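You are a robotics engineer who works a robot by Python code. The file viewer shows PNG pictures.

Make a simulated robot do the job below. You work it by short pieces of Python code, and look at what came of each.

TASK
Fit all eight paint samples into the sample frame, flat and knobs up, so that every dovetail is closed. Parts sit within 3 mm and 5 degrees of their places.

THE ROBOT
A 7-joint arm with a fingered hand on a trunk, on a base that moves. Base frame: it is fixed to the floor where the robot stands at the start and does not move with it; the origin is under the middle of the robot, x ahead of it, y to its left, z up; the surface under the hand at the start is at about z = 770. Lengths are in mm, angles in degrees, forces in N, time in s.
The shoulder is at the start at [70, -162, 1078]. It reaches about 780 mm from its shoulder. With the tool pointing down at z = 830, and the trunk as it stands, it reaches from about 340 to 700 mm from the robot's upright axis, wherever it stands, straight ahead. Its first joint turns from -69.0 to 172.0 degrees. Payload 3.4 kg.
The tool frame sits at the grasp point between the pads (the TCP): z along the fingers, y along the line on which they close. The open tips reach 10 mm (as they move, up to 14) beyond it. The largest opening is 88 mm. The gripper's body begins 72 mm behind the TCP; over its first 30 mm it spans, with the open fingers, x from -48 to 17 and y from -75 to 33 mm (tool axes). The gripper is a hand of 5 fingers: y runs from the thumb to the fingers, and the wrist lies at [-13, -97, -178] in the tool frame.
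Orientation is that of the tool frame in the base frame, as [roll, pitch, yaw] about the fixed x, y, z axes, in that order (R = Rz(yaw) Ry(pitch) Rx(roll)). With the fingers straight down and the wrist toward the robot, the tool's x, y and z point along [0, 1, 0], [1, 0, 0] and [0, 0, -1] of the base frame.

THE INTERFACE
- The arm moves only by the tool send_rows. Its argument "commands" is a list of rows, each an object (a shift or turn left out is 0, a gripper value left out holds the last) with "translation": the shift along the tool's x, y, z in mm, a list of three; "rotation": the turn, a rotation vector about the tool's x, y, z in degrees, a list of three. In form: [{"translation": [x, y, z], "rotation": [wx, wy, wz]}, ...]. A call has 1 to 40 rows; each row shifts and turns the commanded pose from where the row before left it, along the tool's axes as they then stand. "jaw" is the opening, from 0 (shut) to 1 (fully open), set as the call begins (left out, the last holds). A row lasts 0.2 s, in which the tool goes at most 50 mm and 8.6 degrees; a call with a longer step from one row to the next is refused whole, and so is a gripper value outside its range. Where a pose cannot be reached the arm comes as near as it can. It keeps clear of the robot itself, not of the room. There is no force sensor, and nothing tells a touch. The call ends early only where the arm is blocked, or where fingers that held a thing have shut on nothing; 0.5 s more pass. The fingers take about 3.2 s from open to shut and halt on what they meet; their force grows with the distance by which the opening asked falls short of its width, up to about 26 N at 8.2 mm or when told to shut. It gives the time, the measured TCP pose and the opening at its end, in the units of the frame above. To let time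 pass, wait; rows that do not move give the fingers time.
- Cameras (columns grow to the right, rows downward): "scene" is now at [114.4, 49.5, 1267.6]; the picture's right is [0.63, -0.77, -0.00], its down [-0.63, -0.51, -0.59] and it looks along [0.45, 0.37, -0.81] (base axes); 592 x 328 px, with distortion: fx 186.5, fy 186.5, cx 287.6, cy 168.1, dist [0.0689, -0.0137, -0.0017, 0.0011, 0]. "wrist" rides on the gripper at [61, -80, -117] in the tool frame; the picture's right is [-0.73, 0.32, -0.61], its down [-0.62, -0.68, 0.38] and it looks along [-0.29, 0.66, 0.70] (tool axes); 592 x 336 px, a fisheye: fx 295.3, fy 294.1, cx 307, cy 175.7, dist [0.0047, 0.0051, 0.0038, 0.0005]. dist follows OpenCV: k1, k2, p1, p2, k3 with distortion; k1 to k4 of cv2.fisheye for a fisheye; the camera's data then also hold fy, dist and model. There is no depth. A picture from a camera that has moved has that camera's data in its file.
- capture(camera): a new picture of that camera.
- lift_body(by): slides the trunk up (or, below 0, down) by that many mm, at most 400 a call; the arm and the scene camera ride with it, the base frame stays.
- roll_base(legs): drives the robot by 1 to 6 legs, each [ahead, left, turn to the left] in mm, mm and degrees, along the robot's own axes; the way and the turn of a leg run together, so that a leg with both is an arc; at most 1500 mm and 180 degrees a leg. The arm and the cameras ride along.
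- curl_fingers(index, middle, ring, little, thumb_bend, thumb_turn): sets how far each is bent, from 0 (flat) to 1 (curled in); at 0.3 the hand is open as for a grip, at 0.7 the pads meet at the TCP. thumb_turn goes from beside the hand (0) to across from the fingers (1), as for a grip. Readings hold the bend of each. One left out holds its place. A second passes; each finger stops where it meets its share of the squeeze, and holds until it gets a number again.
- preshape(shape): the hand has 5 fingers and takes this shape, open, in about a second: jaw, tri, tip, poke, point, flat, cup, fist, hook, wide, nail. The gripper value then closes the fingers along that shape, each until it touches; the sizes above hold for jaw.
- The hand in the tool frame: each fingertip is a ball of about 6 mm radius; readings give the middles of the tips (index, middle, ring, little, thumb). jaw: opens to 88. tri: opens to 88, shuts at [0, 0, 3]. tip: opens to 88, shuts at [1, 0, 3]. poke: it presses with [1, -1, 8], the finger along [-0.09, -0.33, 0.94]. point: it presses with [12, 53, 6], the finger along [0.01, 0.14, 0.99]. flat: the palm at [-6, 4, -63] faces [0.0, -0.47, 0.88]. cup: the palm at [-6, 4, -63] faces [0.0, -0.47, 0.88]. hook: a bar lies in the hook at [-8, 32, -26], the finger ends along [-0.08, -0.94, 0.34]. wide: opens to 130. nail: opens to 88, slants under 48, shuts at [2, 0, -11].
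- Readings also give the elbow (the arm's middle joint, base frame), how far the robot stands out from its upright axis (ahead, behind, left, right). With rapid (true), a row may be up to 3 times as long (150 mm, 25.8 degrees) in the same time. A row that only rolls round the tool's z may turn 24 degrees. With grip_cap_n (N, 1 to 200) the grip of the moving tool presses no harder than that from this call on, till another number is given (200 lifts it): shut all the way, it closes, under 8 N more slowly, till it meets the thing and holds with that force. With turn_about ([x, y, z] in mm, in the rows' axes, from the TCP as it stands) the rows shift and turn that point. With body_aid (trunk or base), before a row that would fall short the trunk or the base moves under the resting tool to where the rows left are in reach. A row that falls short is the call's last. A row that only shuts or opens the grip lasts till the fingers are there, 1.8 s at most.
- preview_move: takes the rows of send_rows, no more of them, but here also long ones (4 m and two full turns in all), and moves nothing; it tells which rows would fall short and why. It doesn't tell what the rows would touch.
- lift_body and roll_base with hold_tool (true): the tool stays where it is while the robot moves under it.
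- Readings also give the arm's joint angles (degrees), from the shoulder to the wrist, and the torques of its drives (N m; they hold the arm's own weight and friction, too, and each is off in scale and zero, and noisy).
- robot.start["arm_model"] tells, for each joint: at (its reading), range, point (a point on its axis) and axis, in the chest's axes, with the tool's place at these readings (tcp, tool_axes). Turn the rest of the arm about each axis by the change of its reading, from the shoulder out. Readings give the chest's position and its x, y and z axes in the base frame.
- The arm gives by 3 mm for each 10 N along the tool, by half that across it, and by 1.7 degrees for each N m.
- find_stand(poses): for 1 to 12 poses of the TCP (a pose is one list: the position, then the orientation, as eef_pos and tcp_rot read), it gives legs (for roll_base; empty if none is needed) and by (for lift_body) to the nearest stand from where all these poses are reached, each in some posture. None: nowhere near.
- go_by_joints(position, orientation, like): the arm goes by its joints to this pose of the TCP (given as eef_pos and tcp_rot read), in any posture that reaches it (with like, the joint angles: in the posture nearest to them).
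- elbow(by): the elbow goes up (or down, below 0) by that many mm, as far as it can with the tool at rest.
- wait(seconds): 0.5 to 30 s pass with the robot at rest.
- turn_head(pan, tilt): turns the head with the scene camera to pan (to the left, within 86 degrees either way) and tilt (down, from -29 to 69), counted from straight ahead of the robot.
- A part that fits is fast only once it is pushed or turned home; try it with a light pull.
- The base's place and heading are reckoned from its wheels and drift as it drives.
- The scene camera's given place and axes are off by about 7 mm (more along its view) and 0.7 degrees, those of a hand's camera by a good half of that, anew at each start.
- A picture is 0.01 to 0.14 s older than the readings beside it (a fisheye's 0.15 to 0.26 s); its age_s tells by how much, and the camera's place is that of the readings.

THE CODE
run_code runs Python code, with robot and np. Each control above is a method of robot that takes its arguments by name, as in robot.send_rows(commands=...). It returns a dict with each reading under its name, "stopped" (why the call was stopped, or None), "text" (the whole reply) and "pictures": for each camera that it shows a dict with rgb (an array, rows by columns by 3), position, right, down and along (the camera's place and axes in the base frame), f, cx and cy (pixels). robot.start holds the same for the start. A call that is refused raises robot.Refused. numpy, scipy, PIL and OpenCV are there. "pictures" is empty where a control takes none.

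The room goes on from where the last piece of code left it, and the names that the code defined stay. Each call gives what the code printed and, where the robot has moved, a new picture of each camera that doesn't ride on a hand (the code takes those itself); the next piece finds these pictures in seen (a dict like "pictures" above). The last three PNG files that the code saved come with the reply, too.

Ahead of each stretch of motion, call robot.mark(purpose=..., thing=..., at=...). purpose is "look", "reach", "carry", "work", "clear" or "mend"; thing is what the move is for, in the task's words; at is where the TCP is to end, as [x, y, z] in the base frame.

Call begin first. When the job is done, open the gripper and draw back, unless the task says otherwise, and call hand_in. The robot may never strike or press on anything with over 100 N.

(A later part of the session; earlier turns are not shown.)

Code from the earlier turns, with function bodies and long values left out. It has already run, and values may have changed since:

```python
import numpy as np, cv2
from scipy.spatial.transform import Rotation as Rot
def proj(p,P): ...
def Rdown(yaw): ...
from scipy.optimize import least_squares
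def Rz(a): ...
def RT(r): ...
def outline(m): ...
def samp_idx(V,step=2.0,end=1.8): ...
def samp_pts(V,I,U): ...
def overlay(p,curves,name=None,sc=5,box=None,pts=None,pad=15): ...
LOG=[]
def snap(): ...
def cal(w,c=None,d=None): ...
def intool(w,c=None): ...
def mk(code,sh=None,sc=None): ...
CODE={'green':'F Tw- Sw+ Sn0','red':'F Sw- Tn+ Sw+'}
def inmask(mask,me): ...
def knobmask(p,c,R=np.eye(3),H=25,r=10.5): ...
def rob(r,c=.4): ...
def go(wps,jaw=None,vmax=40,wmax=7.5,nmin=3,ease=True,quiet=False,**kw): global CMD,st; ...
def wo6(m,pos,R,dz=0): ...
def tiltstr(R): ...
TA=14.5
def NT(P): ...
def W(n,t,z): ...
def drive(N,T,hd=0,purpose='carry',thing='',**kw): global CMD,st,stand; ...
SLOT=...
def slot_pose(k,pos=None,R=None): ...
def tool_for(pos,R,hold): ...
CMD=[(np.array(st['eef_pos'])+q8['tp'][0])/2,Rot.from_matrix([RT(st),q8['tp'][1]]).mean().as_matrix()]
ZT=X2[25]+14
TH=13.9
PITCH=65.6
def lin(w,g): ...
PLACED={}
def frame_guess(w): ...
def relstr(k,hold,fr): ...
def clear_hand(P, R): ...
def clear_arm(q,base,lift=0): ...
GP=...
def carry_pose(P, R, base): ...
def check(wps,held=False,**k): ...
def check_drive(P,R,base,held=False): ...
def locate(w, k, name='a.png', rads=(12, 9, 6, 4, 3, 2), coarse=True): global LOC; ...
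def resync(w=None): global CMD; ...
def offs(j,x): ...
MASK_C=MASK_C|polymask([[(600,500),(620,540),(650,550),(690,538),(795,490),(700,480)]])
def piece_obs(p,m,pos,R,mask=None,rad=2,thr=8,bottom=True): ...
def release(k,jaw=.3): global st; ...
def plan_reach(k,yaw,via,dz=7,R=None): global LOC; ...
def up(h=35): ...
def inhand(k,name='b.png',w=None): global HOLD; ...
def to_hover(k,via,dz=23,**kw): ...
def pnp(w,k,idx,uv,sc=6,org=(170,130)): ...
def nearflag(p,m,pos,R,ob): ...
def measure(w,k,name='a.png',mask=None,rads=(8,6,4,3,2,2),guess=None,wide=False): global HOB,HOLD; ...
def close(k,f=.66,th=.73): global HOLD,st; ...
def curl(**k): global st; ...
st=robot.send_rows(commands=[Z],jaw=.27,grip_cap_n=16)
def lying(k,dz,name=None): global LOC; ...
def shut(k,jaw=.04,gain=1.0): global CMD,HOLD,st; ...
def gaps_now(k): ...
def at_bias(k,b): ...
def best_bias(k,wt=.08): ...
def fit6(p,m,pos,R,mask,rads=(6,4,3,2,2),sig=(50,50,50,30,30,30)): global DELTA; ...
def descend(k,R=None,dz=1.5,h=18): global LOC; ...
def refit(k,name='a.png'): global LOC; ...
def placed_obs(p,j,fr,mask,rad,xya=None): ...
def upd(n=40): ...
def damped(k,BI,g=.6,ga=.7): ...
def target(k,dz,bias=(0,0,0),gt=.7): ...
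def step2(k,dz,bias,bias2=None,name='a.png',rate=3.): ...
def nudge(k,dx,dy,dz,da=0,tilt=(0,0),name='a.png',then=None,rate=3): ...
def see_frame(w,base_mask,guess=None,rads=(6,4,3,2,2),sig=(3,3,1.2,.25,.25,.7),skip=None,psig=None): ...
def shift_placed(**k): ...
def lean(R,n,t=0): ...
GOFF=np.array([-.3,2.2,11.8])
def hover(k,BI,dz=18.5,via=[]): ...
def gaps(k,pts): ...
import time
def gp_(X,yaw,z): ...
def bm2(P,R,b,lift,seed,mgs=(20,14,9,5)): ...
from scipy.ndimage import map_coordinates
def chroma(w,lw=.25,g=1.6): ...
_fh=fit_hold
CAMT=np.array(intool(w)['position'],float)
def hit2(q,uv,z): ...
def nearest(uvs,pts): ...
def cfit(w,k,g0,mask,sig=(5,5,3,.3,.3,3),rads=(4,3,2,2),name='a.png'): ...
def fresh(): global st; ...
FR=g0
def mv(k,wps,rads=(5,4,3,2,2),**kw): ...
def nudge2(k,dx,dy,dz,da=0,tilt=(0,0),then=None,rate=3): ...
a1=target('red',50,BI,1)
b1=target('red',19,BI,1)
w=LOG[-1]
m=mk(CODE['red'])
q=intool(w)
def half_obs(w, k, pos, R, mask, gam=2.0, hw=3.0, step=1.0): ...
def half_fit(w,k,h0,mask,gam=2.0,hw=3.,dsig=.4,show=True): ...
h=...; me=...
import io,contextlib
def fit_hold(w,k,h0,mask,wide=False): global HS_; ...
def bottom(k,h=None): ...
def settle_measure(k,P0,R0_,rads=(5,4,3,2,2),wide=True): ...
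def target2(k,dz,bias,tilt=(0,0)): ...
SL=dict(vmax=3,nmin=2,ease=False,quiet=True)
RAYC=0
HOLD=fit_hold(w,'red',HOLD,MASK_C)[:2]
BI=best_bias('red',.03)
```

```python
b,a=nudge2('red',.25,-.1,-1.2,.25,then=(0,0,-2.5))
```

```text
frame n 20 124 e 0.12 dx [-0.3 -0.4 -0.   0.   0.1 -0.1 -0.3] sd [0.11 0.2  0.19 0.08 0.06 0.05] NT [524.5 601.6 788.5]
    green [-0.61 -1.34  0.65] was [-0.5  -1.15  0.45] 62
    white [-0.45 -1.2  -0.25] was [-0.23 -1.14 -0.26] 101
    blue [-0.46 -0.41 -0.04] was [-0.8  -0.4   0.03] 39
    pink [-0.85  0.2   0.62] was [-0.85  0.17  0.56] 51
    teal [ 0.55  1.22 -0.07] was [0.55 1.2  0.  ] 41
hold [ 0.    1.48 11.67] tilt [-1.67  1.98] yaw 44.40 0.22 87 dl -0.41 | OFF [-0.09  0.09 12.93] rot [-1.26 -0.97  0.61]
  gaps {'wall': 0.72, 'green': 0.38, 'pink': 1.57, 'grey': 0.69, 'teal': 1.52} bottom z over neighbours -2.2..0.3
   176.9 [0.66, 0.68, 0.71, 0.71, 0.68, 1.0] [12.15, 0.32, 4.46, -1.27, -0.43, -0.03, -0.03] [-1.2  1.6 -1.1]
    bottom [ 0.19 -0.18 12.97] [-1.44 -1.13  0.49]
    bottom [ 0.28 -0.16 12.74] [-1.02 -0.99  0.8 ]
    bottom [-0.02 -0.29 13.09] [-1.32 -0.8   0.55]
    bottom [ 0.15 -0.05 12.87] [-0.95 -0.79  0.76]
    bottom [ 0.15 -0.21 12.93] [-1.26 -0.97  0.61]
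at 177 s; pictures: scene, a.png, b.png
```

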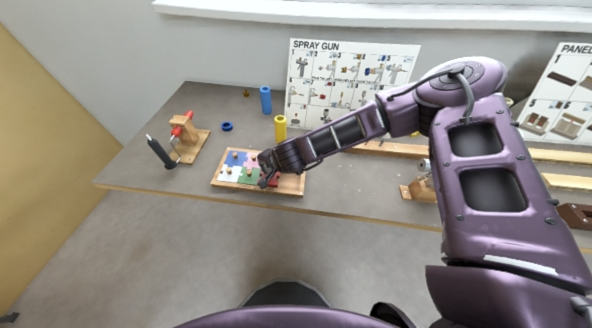

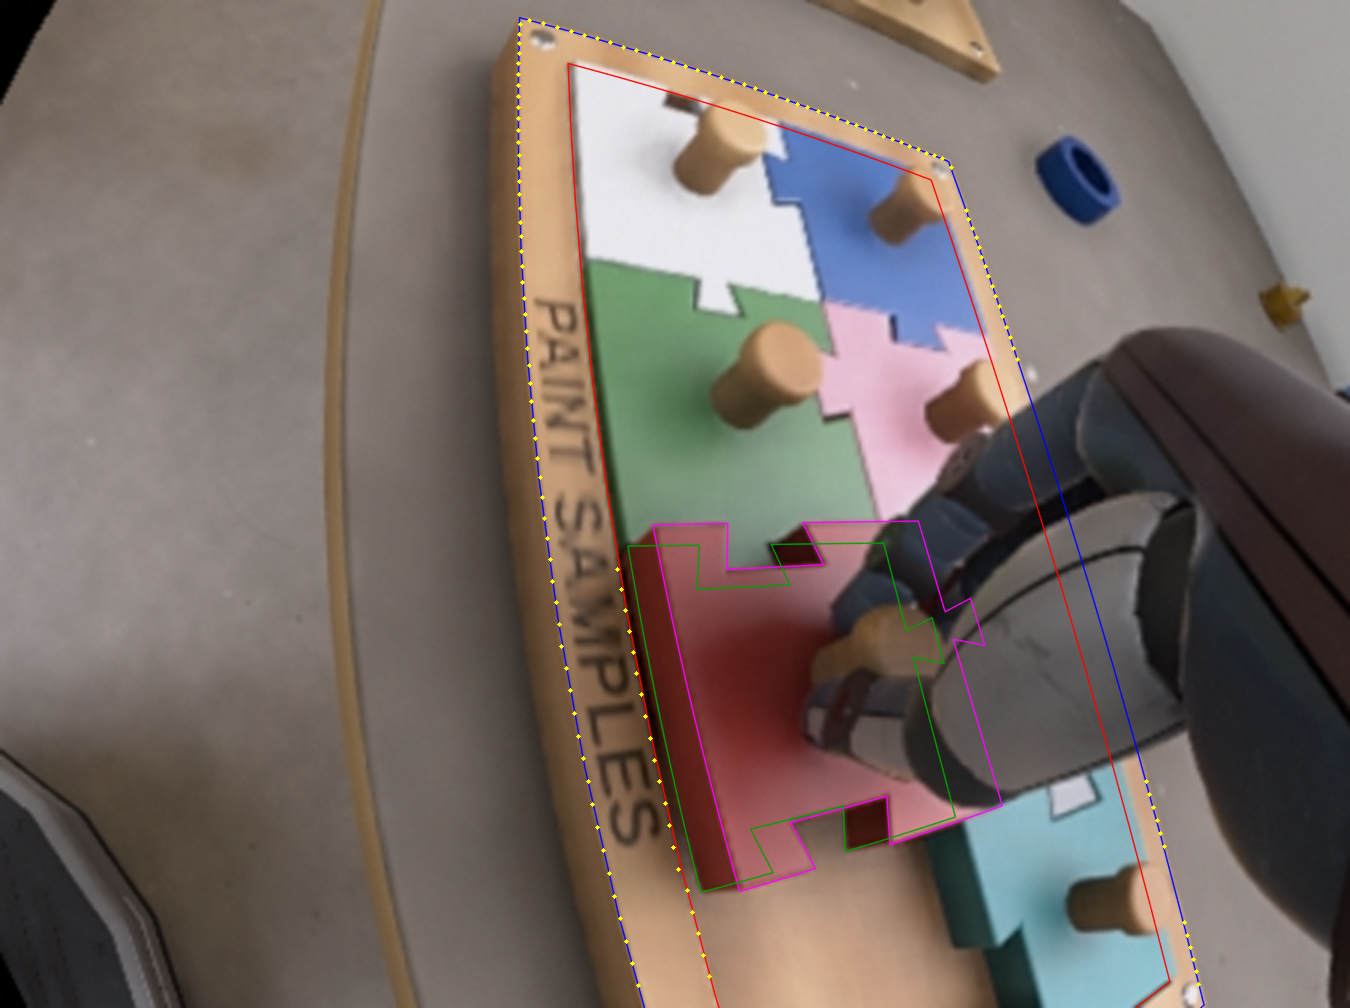

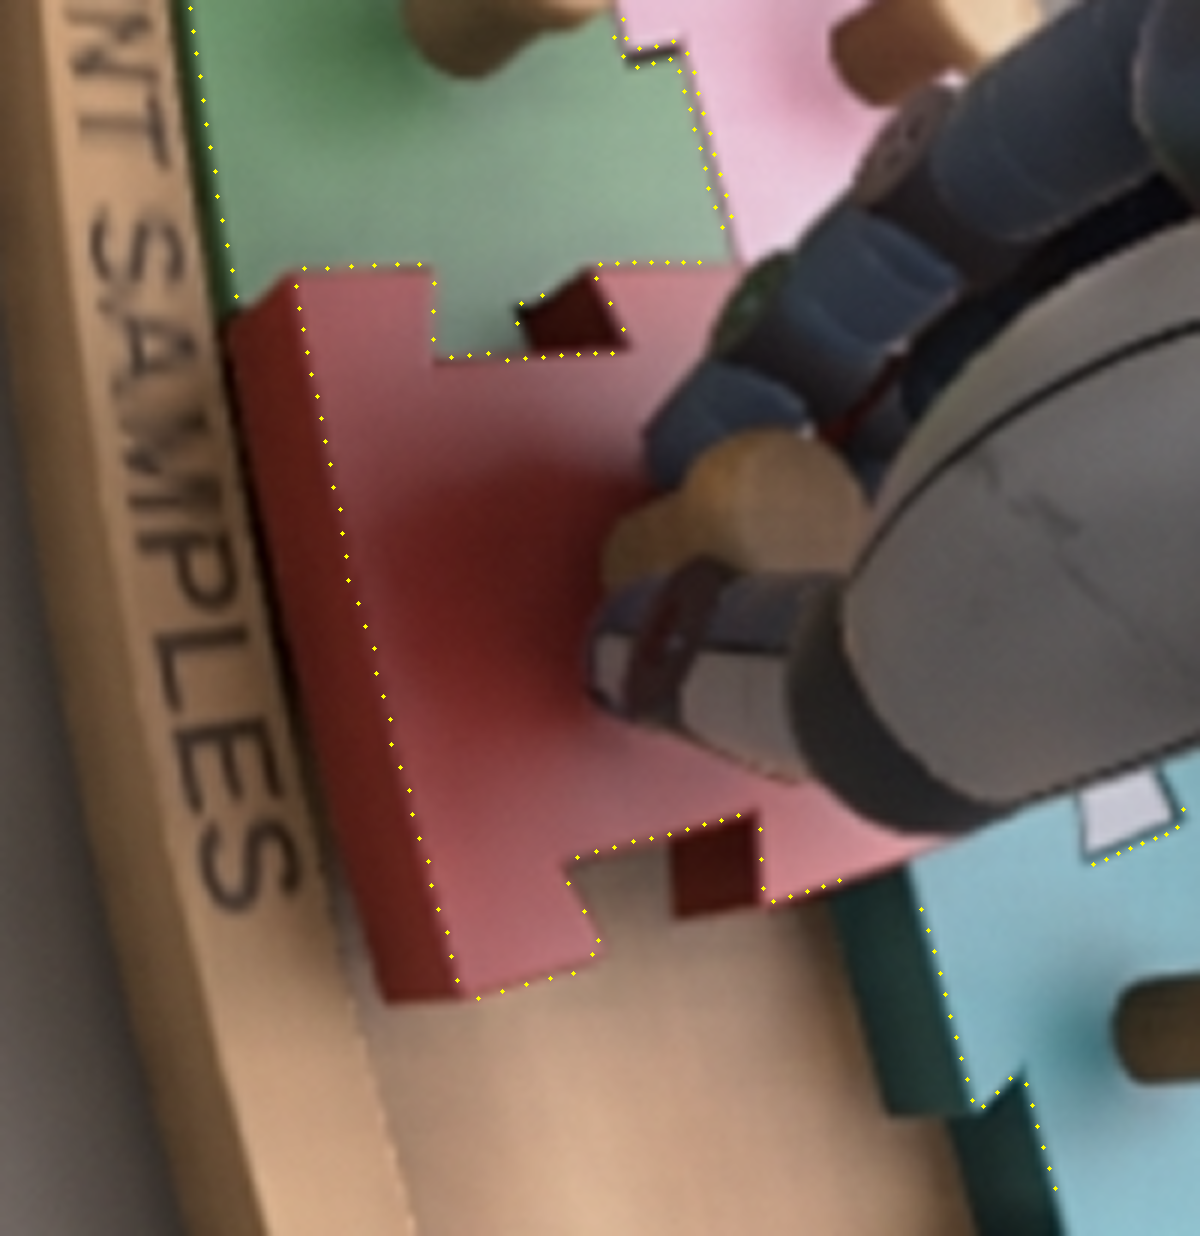

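```python
b,a=nudge2('red',.25,.25,-1.,0,then=(0,0,-3.))
```

```text
frame n 20 119 e 0.12 dx [ 0.9  0.9  0.3  0.1  0.1 -0.1 -0.3] sd [0.11 0.21 0.19 0.08 0.06 0.05] NT [523.6 603.9 787.7]
    green [-0.58 -1.39  0.55] was [-0.5  -1.15  0.45] 58
    white [-0.41 -1.09 -0.22] was [-0.23 -1.14 -0.26] 99
    blue [-0.52 -0.52 -0.01] was [-0.8  -0.4   0.03] 39
    pink [-0.85  0.23  0.62] was [-0.85  0.17  0.56] 50
    teal [ 0.57  1.24 -0.06] was [0.55 1.2  0.  ] 42
hold [ 0.28  1.18 11.34] tilt [-0.8   2.43] yaw 45.06 0.2 88 dl -0.24 | OFF [-0.7  -0.41  9.22] rot [-2.22 -1.31  1.21]
  gaps {'wall': -0.13, 'green': 0.46, 'pink': 2.49, 'grey': 0.18, 'teal': 1.7} bottom z over neighbours -6.6..-2.7
   178.5 [0.67, 0.68, 0.71, 0.71, 0.67, 1.0] [12.51, 0.31, 4.75, -0.98, -0.35, 0.0, -0.08] [-1.5  0.4 -0.7]
    bottom [-0.31 -0.89  9.24] [-2.48 -1.45  1.01]
    bottom [-0.35 -0.93  9.14] [-1.97 -1.19  1.39]
    bottom [-0.49 -1.02  9.33] [-2.23 -1.28  1.22]
    bottom [-0.4  -0.8   9.15] [-1.69 -0.96  1.46]
    bottom [-0.38 -0.95  9.24] [-2.22 -1.31  1.21]
at 178 s; pictures: scene, a.png, b.png
```

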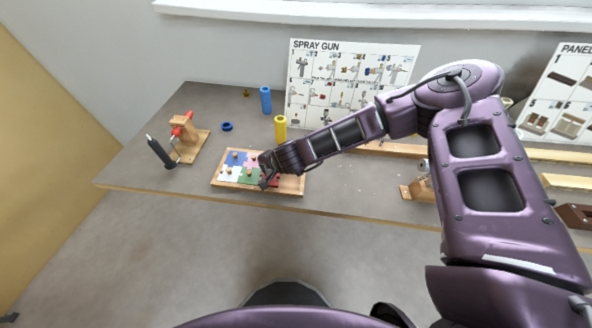

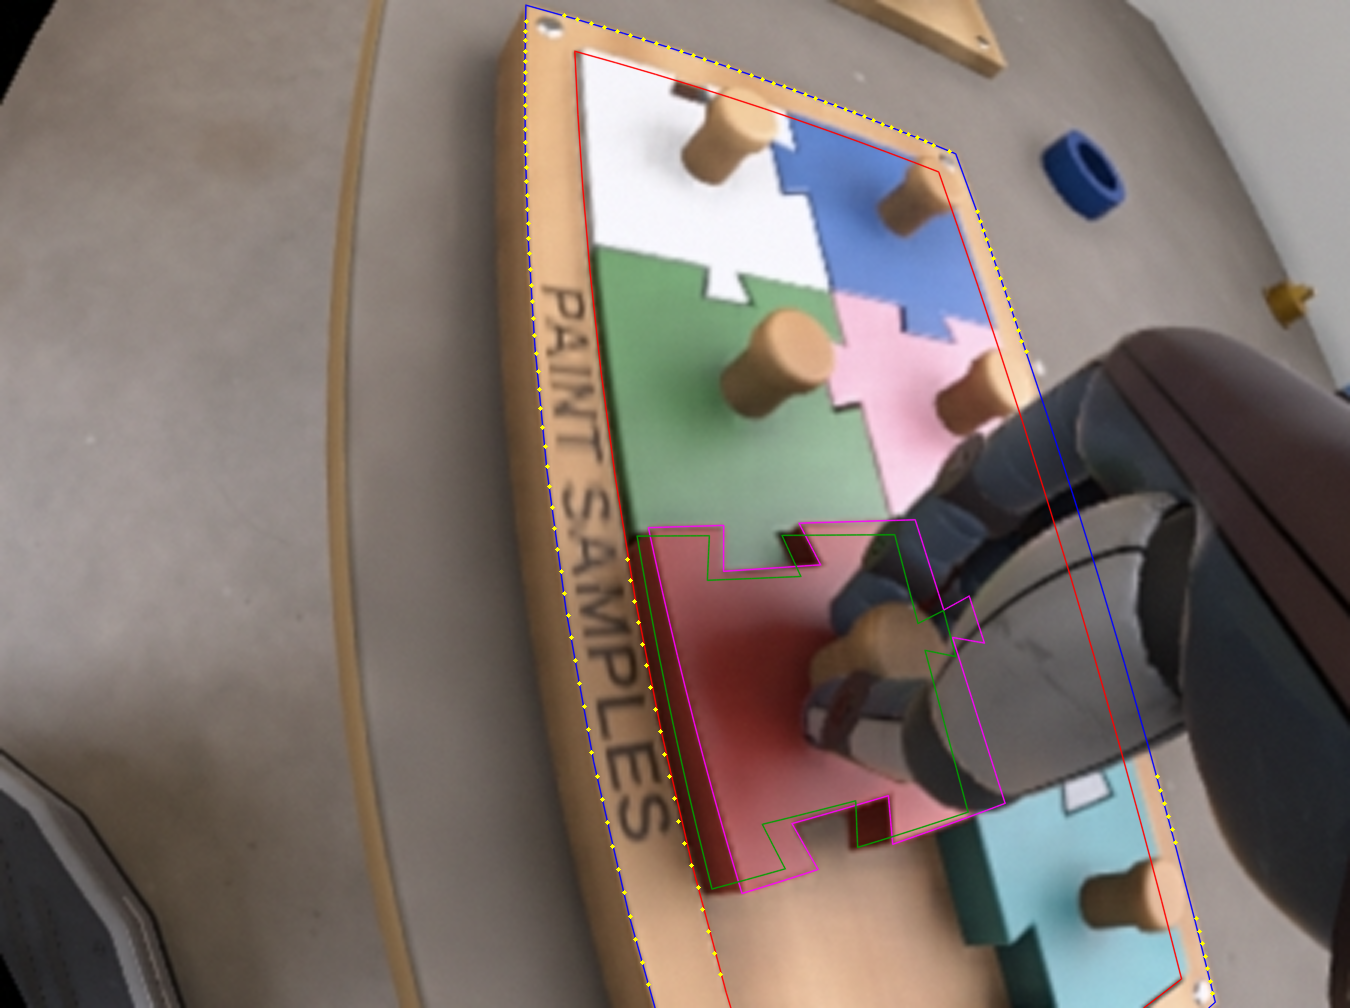

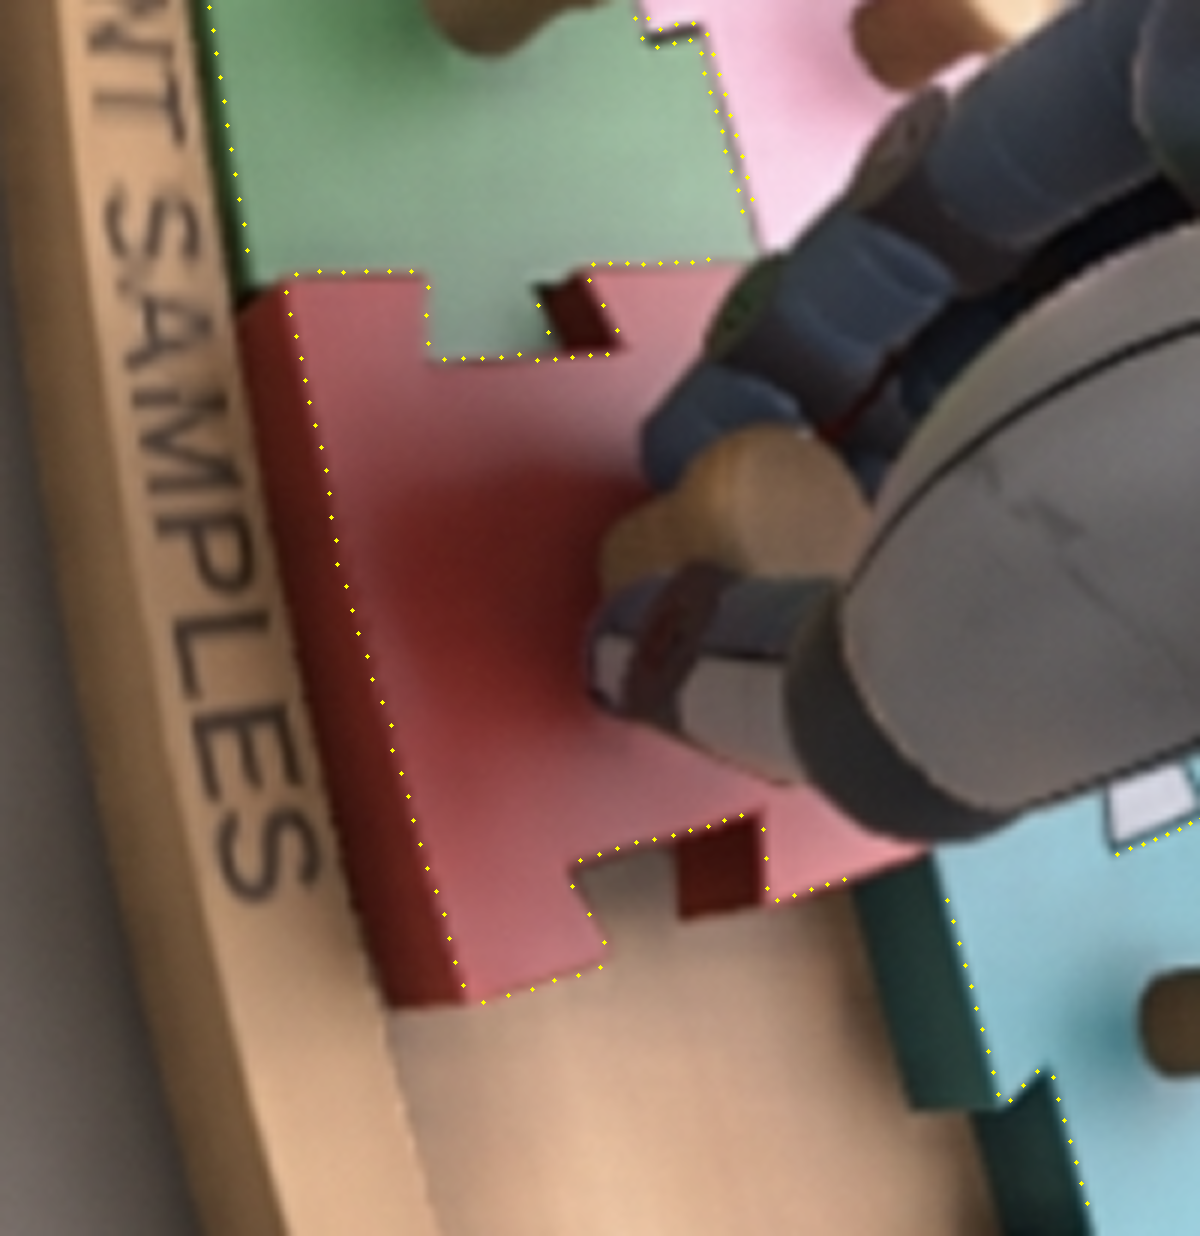

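```python
PSIG=.8; shift_placed(green=.4)
b,a=mv('red',[target2('red',6.5,(0,-.3,.7),(-1.1,-.6))+(1,),target2('red',1.6,(.3,.8,.2),(-.2,-.2))+(1,)],vmax=3.5,nmin=2,ease=False,quiet=True)
```

```text
frame n 10 111 e 0.12 dx [-0.  -0.1 -0.2  0.1 -0.   0.4 -0.1] sd [0.19 0.3  0.24 0.09 0.07 0.06] NT [523.5 603.7 788.8]
    green [-0.37 -0.46  0.41] was [-0.5  -0.75  0.45] 46
    white [-0.4  -0.75  0.31] was [-0.23 -1.14 -0.26] 99
    blue [-0.37 -0.54 -0.47] was [-0.8  -0.4   0.03] 59
    pink [-0.33  0.41  0.43] was [-0.85  0.17  0.56] 48
    grey [0.09 1.05 0.42] was [-0.15  0.8   0.22] 9
    teal [ 0.41  1.07 -0.13] was [0.55 1.2  0.  ] 44
hold [ 0.57  1.01 10.9 ] tilt [-1.44  2.02] yaw 44.67 0.23 88 dl -0.12 | OFF [0.25 0.71 1.79] rot [0.65 0.14 0.35]
  gaps {'wall': 0.93, 'green': -0.33, 'pink': 0.88, 'grey': 0.81, 'teal': 2.0} bottom z over neighbours -12.5..-11.7
   179.8 [0.67, 0.68, 0.71, 0.71, 0.67, 1.0] [12.1, 0.2, 4.94, -1.44, -0.5, -0.05, -0.05] [-1.3  1.4  0. ]
    bottom [0.17 1.15 2.1 ] [1.25 0.11 0.64]
    bottom [0.64 0.9  1.34] [ 0.55 -0.25  0.28]
    bottom [-0.15  0.55  1.93] [0.14 0.55 0.13]
    bottom [-0.49  1.14  2.13] [1.41 1.01 0.9 ]
    bottom [0.22 0.87 1.79] [0.65 0.14 0.35]
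at 180 s; pictures: scene, a.png, b.png
```

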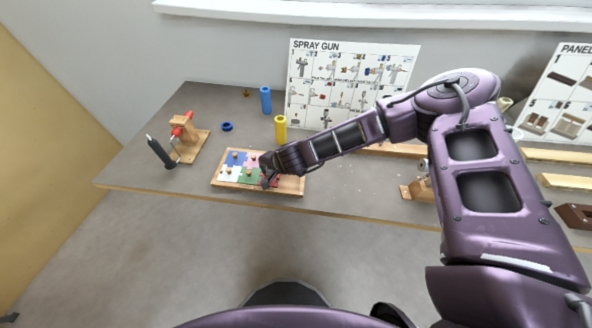

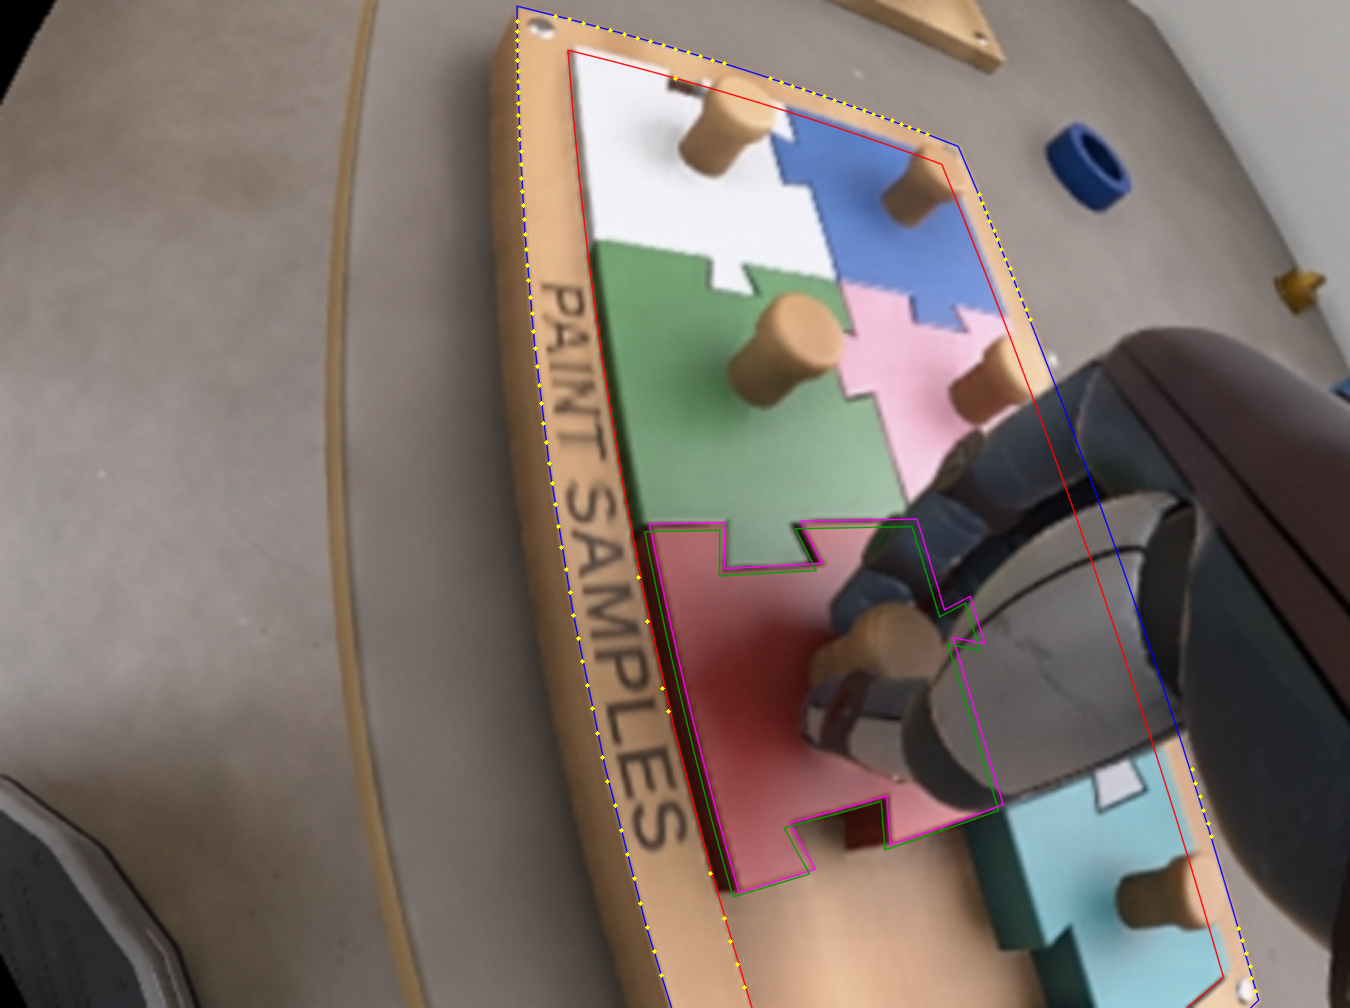

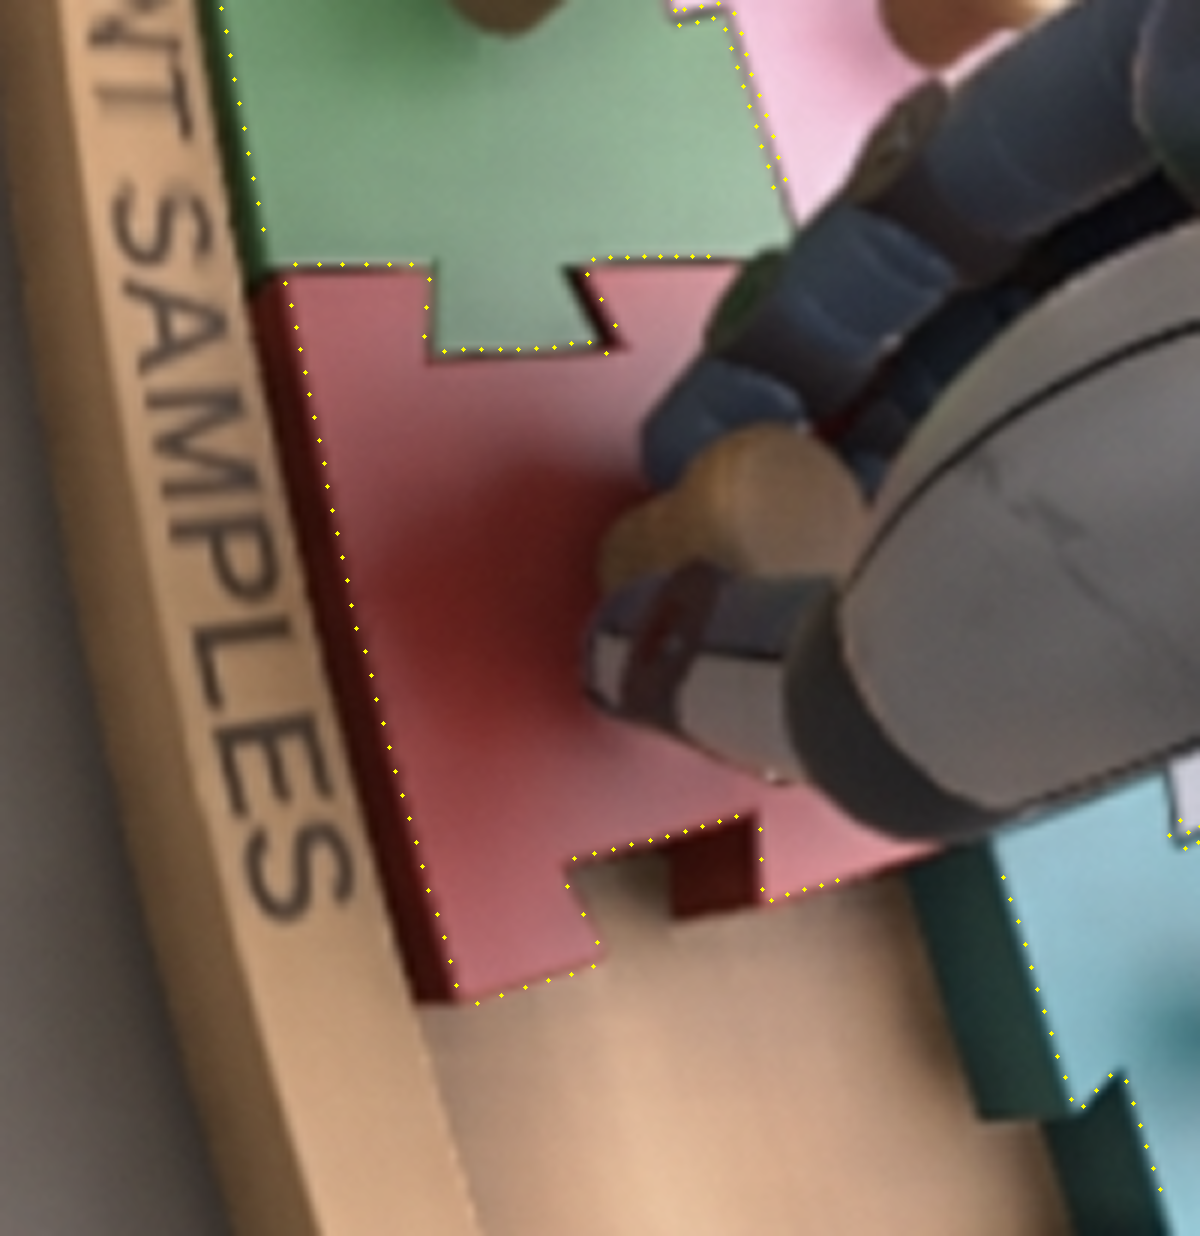

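```python
upd(); Rf=CMD[1]@FR[1]; dd=np.array([0,.25,-1.3])
go([(CMD[0]+Rf@dd,CMD[1],1)],nmin=1,ease=False,quiet=True)
FR=(FR[0]-FR[1]@dd,FR[1]); PSIG=.3
release('red'); print({k:offs(k,v) for k,v in PLACED.items()})
BOTTOM=True; DPRI=(0,.35)
for g in (35,40,45,50,55,60,70,90,110,120,130,140): print(g,clear_hand(*gp_((838,60),g,ZT)))
for b in [(200,60,0),(200,0,0),(200,120,0),(200,0,10),(200,100,-10),(200,-60,15)]:
    print(b,[(g,)+tuple((x if not hasattr(x,'round') else x.round(0).tolist()) for x in bm2(*gp_((838,60),g,ZT),b,0,[95,25,-115,80,-120,55,-90],(20,14,10,7,5))) for g in (50,130)])
```

```text
181.9 30.2 [0.58, 0.58, 0.58, 0.58, 0.55, 1.0]
 frame n 7 106 e 0.11 dx [-0.2  0.1  0.2  0.   0.   0.  -0.1] sd [0.13 0.22 0.2  0.08 0.06 0.05] NT [523.5 602.8 789.5]
    green [-0.29 -0.41  0.38] was [-0.37 -0.46  0.41] 45
    white [-0.42 -0.74  0.3 ] was [-0.4  -0.75  0.31] 99
    blue [-0.26 -0.54 -0.5 ] was [-0.37 -0.54 -0.47] 61
    pink [-0.32  0.48  0.45] was [-0.33  0.41  0.43] 49
    teal [ 0.43  1.11 -0.19] was [ 0.41  1.07 -0.13] 32
hold [ 0.14  2.35 11.98] tilt [0.12 1.24] yaw 44.53 0.11 69 dl -0.17 | OFF [ 1.32  1.72 -0.32] rot [ 0.11 -1.56  0.2 ]
{'green': array([-0.37, -0.46,  0.41]), 'white': array([-0.4 , -0.75,  0.31]), 'blue': array([-0.37, -0.54, -0.47]), 'pink': array([-0.33,  0.41,  0.43]), 'grey': array([-0.15,  0.8 ,  0.22]), 'teal': array([ 0.41,  1.07, -0.13]), 'red': array([1.32, 1.72, 0.2 ])}
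35 (np.float64(4.601780281844615), np.str_('poster'))
40 (np.float64(11.816290866123957), np.str_('poster'))
45 (np.float64(19.298611526494234), np.str_('poster'))
50 (np.float64(26.60140471236282), np.str_('poster'))
55 (np.float64(33.866973166526364), np.str_('poster'))
60 (np.float64(38.40405909222046), np.str_('poster'))
70 (np.float64(40.47989239383161), np.str_('tray'))
90 (np.float64(45.35649111970251), np.str_('tray'))
110 (np.float64(50.88109297572471), np.str_('poster'))
120 (np.float64(47.53589368937335), np.str_('poster'))
130 (np.float64(44.398205360519384), np.str_('poster'))
140 (np.float64(41.60197483725757), np.str_('poster'))
(200, 60, 0) [(50, 14, [94.0, -6.0, -130.0, 50.0, -99.0, 67.0, -75.0]), (130, 0, None)]
(200, 0, 0) [(50, 0, None), (130, 0, None)]
(200, 120, 0) [(50, 14, [95.0, 5.0, -126.0, 61.0, -107.0, 67.0, -73.0]), (130, 0, None)]
(200, 0, 10) [(50, 10, [94.0, -1.0, -129.0, 52.0, -100.0, 71.0, -69.0]), (130, 14, [91.0, 23.0, -115.0, 69.0, -95.0, 32.0, -156.0])]
(200, 100, -10) [(50, 10, [86.0, -13.0, -114.0, 40.0, -113.0, 70.0, -86.0]), (130, 0, None)]
(200, -60, 15) [(50, 10, [92.0, -6.0, -135.0, 41.0, -91.0, 71.0, -72.0]), (130, 20, [90.0, 22.0, -114.0, 67.0, -100.0, 34.0, -149.0])]
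at 182 s; pictures: scene, a.png, b.png
```

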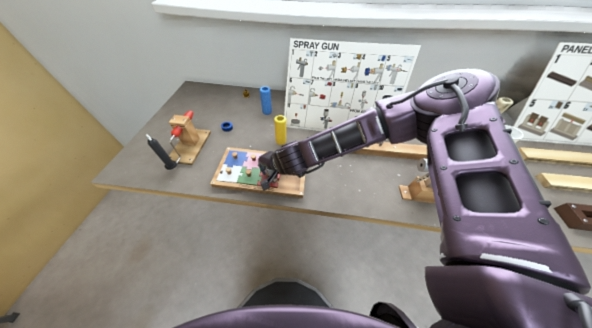

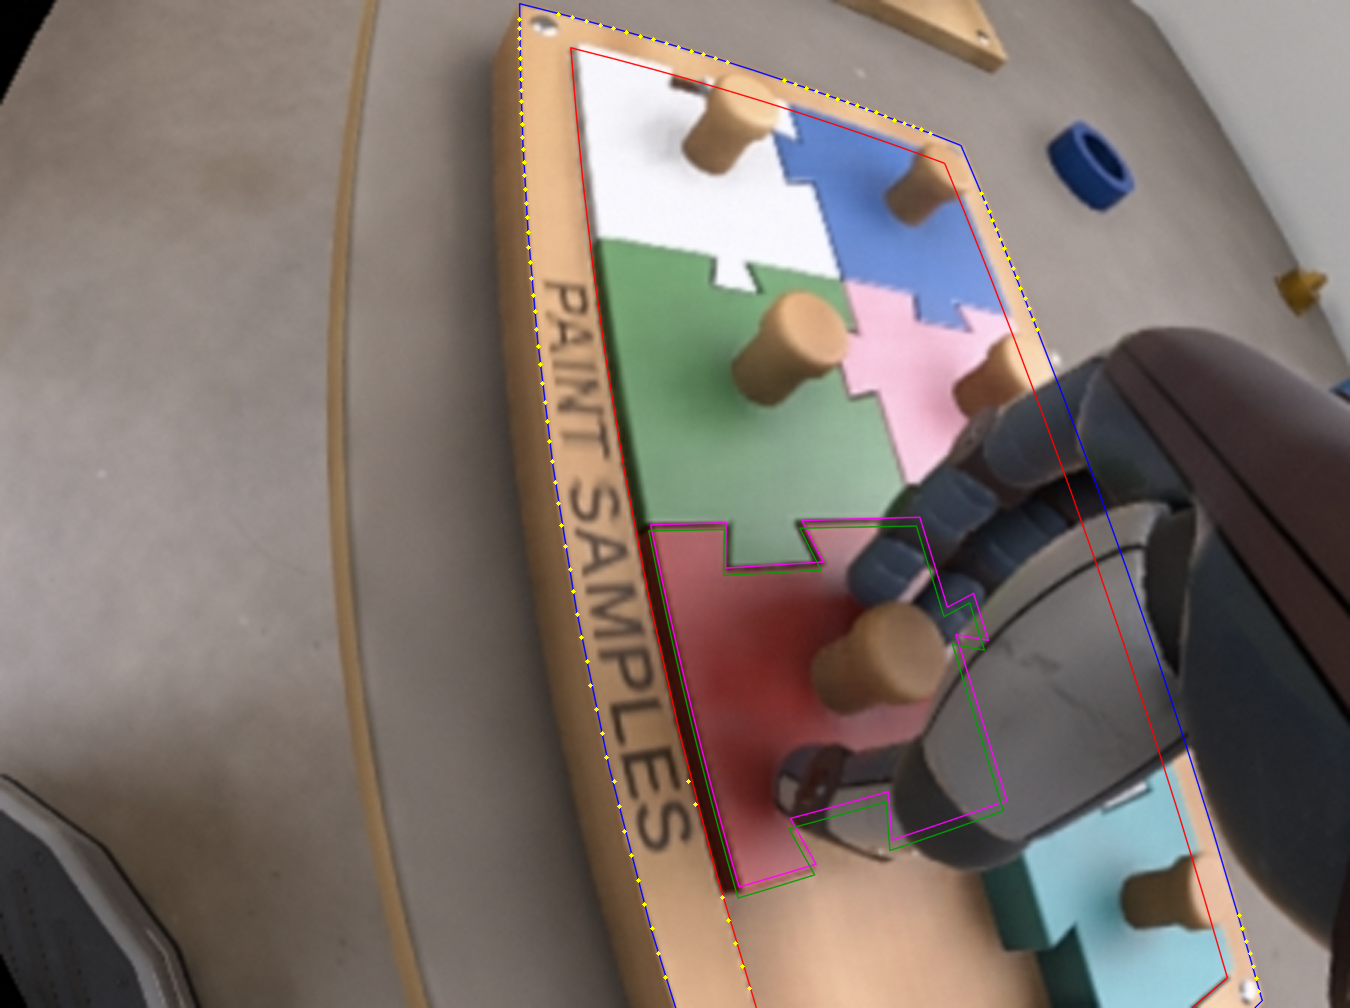

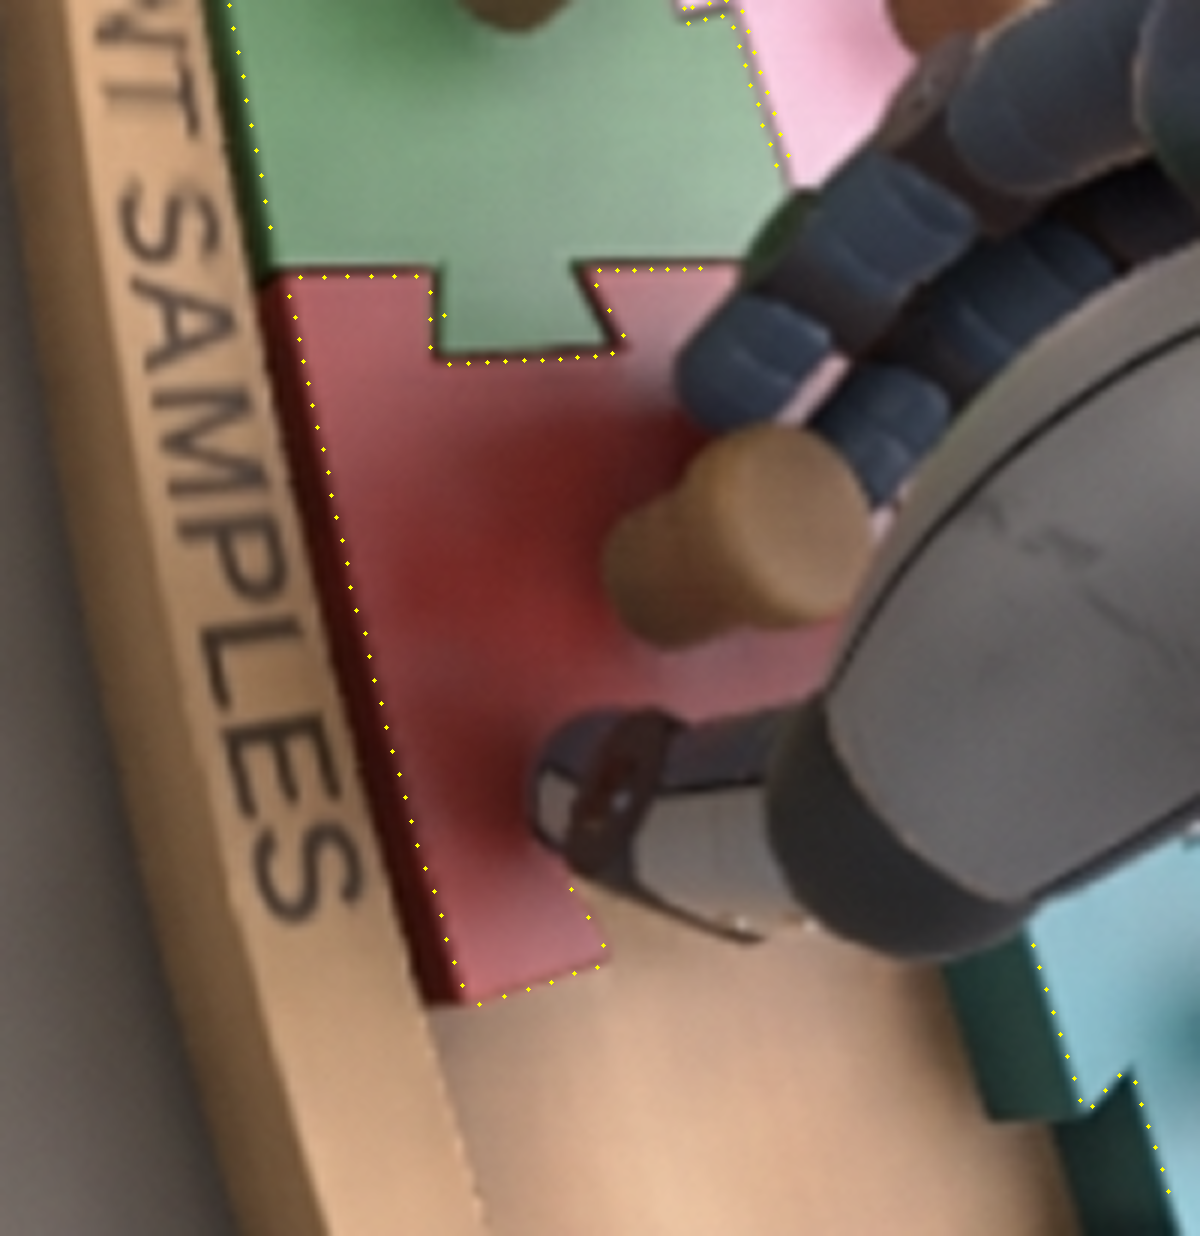

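```python
PLACED['red']=(SLOT['red'][0]*PITCH+.6,SLOT['red'][1]*PITCH+.8,180.1)
for i in (3,5,7,8,9,10,12,14,15,16):
    s=LOG[i]['st']; x,y,h=s['robot x, y, heading']; print(i,s['t'],NT([x,y,0]).round(0),round(h-TA,1),NT(s['eef_pos']).round(0),s['tcp_rot'],s['joint angles'],s['chest position'][2])
for g in (135,140,145,150):
  for b in [(200,-60,15),(200,-120,20),(200,-180,25),(200,-120,30),(200,-180,35),(200,-240,35),(200,-60,30)]:
    for lift in (0,):
        m1,q1=bm2(*gp_((830,65),g,ZT),b,lift,[85,35,-100,60,-110,40,-150],(20,14,10,7,5))
        if m1: print(g,b,lift,m1,q1.round(0))
```

```text
3 5.4 [-1. -1.  0.] -14.6 [ 556. -196.  794.] [180.0, -0.1, 54.6] [98.7, 10.1, -126.6, 81.6, -113.6, 69.5, -62.3] 1077.2
5 10.2 [-1. -1.  0.] -14.6 [ 408. -221. 1004.] [180.0, -0.2, 54.6] [144.2, 24.9, -132.0, 122.9, -88.6, 72.9, -60.6] 1077.3
7 16.0 [ 73. 294.   0.] 0.2 [ 520.  187. 1004.] [180.0, -0.1, 69.2] [144.2, 24.9, -132.0, 122.8, -88.6, 72.9, -60.7] 1078.4
8 18.5 [113. 680.   0.] -0.4 [ 559.  567. 1004.] [-179.9, -0.2, 69.0] [144.2, 24.9, -132.0, 122.8, -88.6, 72.9, -60.7] 1078.4
9 22.2 [113. 680.   0.] -0.4 [514. 619. 831.] [179.3, 2.8, -18.3] [115.6, -1.3, -141.8, 93.8, -47.2, 79.3, 4.1] 1078.9
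10 23.5 [113. 680.   0.] -0.4 [510. 620. 818.] [179.8, 1.4, -17.7] [114.7, -2.2, -142.5, 95.7, -49.0, 76.3, 6.8] 1078.9
12 25.0 [113. 681.   0.] -0.4 [513. 621. 803.] [-179.7, 1.3, -17.9] [110.6, -0.1, -139.7, 94.5, -53.5, 77.9, 9.7] 1079.4
14 25.8 [113. 681.   0.] -0.4 [511. 620. 804.] [-179.9, 1.2, -19.2] [110.6, 0.1, -139.8, 94.4, -52.9, 78.0, 10.5] 1079.3
15 26.6 [113. 680.   0.] -0.4 [511. 619. 804.] [-179.7, 1.0, -20.8] [110.8, 0.4, -139.8, 94.6, -52.4, 77.8, 11.5] 1079.3
16 27.9 [113. 681.   0.] -0.4 [511. 619. 804.] [-179.7, 1.0, -20.8] [110.8, 0.4, -139.8, 94.6, -52.4, 77.8, 11.5] 1079.3
135 (200, -60, 15) 0 14 [  84.   24. -101.   67. -103.   40. -158.]
135 (200, -120, 20) 0 20 [  87.   20. -108.   63. -101.   37. -152.]
135 (200, -180, 25) 0 20 [  84.   17. -102.   55. -104.   41. -152.]
135 (200, -120, 30) 0 20 [  84.   37. -102.   75. -111.   41. -145.]
135 (200, -180, 35) 0 20 [  84.   34. -102.   68. -111.   42. -143.]
135 (200, -240, 35) 0 20 [  83.   22. -100.   52. -106.   42. -149.]
135 (200, -60, 30) 0 20 [  84.   47. -103.   83. -111.   40. -147.]
140 (200, -120, 20) 0 7 [  83.   21. -100.   61. -100.   40. -164.]
140 (200, -180, 25) 0 10 [  84.   17. -103.   54.  -97.   39. -162.]
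140 (200, -120, 30) 0 20 [  92.   35. -117.   73.  -98.   31. -152.]
140 (200, -180, 35) 0 20 [  85.   34. -103.   67. -105.   39. -152.]
140 (200, -240, 35) 0 14 [  83.   22. -102.   51.  -99.   40. -158.]
140 (200, -60, 30) 0 14 [  84.   48. -102.   81. -105.   38. -158.]
145 (200, -120, 30) 0 7 [  86.   37. -106.   71.  -96.   36. -165.]
145 (200, -180, 35) 0 10 [  86.   34. -106.   65.  -96.   36. -162.]
145 (200, -60, 30) 0 5 [  94.   45. -119.   79.  -90.   28. -167.]
at 182 s; pictures: none, as the robot has not moved
```

```python
t0=time.time()
Rh=Rot.from_rotvec(Rot.from_matrix(LOG[-3]['HOLD'][1]).as_rotvec()).as_matrix()
def place_pose(yaw,roll=-2.5):
    R=Rot.from_euler('xyz',[180+roll,0.5,yaw],degrees=True).as_matrix(); return np.array([493,503,ZT+8])-R@GOFF,R
for h in (-25,-40,-55):
  for (x,y) in [(380,-60),(380,20),(380,90),(430,-40),(430,30),(430,100),(480,0),(480,70)]:
    bb=np.array([493,503,0])-Rz(h)@[x,y,0]; b=(bb[0],bb[1],h)
    if b[0]>200 or b[1]>830: continue
    o=[bm2(*place_pose(-52),b,l,[111,0,-140,94,-52,75,10],(16,14,12,10,8,6,4)) for l in (0,-80)]
    print(np.round(b),(x,y),[(m_,None if q_ is None else q_.round(0).tolist()) for m_,q_ in o])
print(clear_hand(*place_pose(-52)),time.time()-t0)
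```

```text
[174. 718. -25.] (380, -60) [(4, [112.0, -3.0, -141.0, 99.0, -54.0, 77.0, 10.0]), (0, None)]
[140. 645. -25.] (380, 20) [(0, None), (0, None)]
[111. 582. -25.] (380, 90) [(0, None), (0, None)]
[120. 721. -25.] (430, -40) [(0, None), (0, None)]
[ 91. 658. -25.] (430, 30) [(0, None), (0, None)]
[ 61. 594. -25.] (430, 100) [(0, None), (0, None)]
[ 58. 706. -25.] (480, 0) [(0, None), (0, None)]
[ 28. 642. -25.] (480, 70) [(0, None), (0, None)]
[189. 732. -40.] (380, 20) [(0, None), (0, None)]
[144. 678. -40.] (380, 90) [(0, None), (0, None)]
[189. 810. -40.] (430, -40) [(0, None), (0, None)]
[144. 756. -40.] (430, 30) [(0, None), (0, None)]
[ 99. 703. -40.] (430, 100) [(0, None), (0, None)]
[125. 812. -40.] (480, 0) [(0, None), (0, None)]
[ 80. 758. -40.] (480, 70) [(0, None), (0, None)]
[164. 798. -55.] (430, 100) [(0, None), (0, None)]
(np.float64(74.31362960755663), np.str_('yroll')) 2.3085834980010986
at 182 s; pictures: none, as the robot has not moved
```

```python
B=(195,-45,16)
Pc,Rc=carry_pose([765,50,985],Rdown(62),B); print(NT(Pc))
wps=[up(40),(Pc,Rc)]
print(check(wps)); check_drive(Pc,Rc,B)
for X,g in (((838,60),60),((800,50),135),((800,50),50)):
    m_,q_=bm2(*gp_(X,g,ZT),B,0,[95,25,-115,80,-120,55,-90],(20,14,10,7,5)); print(m_,q_.round(0),clear_hand(*gp_(X,g,ZT)))
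    try: print(clear_arm(q_,B))
    except Exception as e: print(e)
```

```text
[628.13790677 469.49146139 985.        ]
clear 127yr 127yr 127yr 127yr 127yr 128yr 129yr 128yr 124yr 119yr 116yr 116yr 119yr 123yr 126yr
every row is in reach
(True, np.float64(116.88814126097974))
drive clear (np.float64(92.0143194197739), np.str_('needle'))
14 [  95.    3. -130.   55. -102.   67.  -73.] (np.float64(38.40405909222046), np.str_('poster'))
(np.float64(93.47732428580014), np.str_('poster'))
20 [  93.   30. -118.   81. -105.   31. -144.] (np.float64(47.08102681161624), np.str_('cup'))
(np.float64(45.74360806781262), np.str_('cup'))
10 [  99.    3. -135.   66.  -96.   71.  -57.] (np.float64(30.77516954989744), np.str_('tray'))
(np.float64(106.33893161690304), np.str_('bits'))
at 182 s; pictures: scene
```

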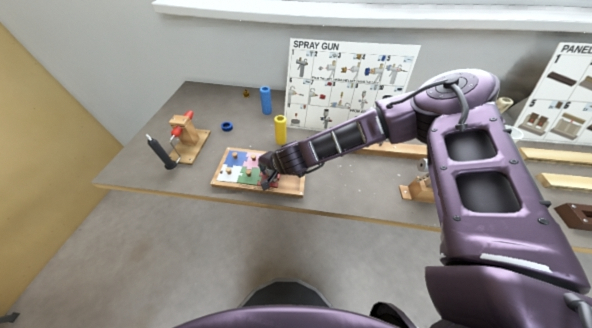

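```python
Pc,Rc=carry_pose([770,50,955],Rdown(62),B); wps=[up(40),(Pc,Rc)]
ok,c=check(wps); c2=check_drive(Pc,Rc,B); assert ok and min(c,c2)>50
robot.mark(purpose='reach',thing='yellow paint sample',at=W(835,62,795).round(0).tolist())
go(wps,jaw=.34); wTop2=snap()
drive(*B,purpose=None); w=snap(); resync()
GP['yellow']=(832,65,15); locate(w,'yellow')
q=cal(w)
```

```text
clear 127yr 127yr 127yr 126yr 125yr 125yr 125yr 122yr 117yr 109yr 103yr 99yr 99yr 100yr 102yr
every row is in reach
drive clear (np.float64(62.00309483456098), np.str_('needle'))
{'stopped': None, 't': 185.6, 'eef_pos': [494.9, 612.5, 952.6], 'tcp_rot': [180.0, -0.4, 71.4], 'finger_gap': 30.9, 'joint angles': [120.5, 10.7, -127.4, 85.1, -91.8, 76.7, -67.4], 'robot x, y, heading': [-56.9, 426.9, 25.2], 'chest position': [-55.6, 423.5, 1080.0]}
  read-cmd [-0.6 -0.1 -2.4] [ 0.38 -0.13  0.2 ]
{'stopped': None, 't': 189.0, 'eef_pos': [734.4, 232.7, 951.9], 'tcp_rot': [180.0, -0.3, 76.9], 'finger_gap': 30.9, 'joint angles': [120.5, 10.7, -127.4, 85.1, -91.8, 76.7, -67.3], 'robot x, y, heading': [206.8, -7.3, 30.6], 'chest position': [206.8, -7.8, 1079.1]}
  NT [198.4 -58.8   0. ] 16.1 read-cmd [-4.9  3.1 -3.1]
in tool [ 64.11  54.7  169.19] tilt [ 0.25 -0.02] yaw -45.68 0.09 134 NT [847.7  74.  783.9] 16.8
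at 189 s; pictures: scene, a.png
```

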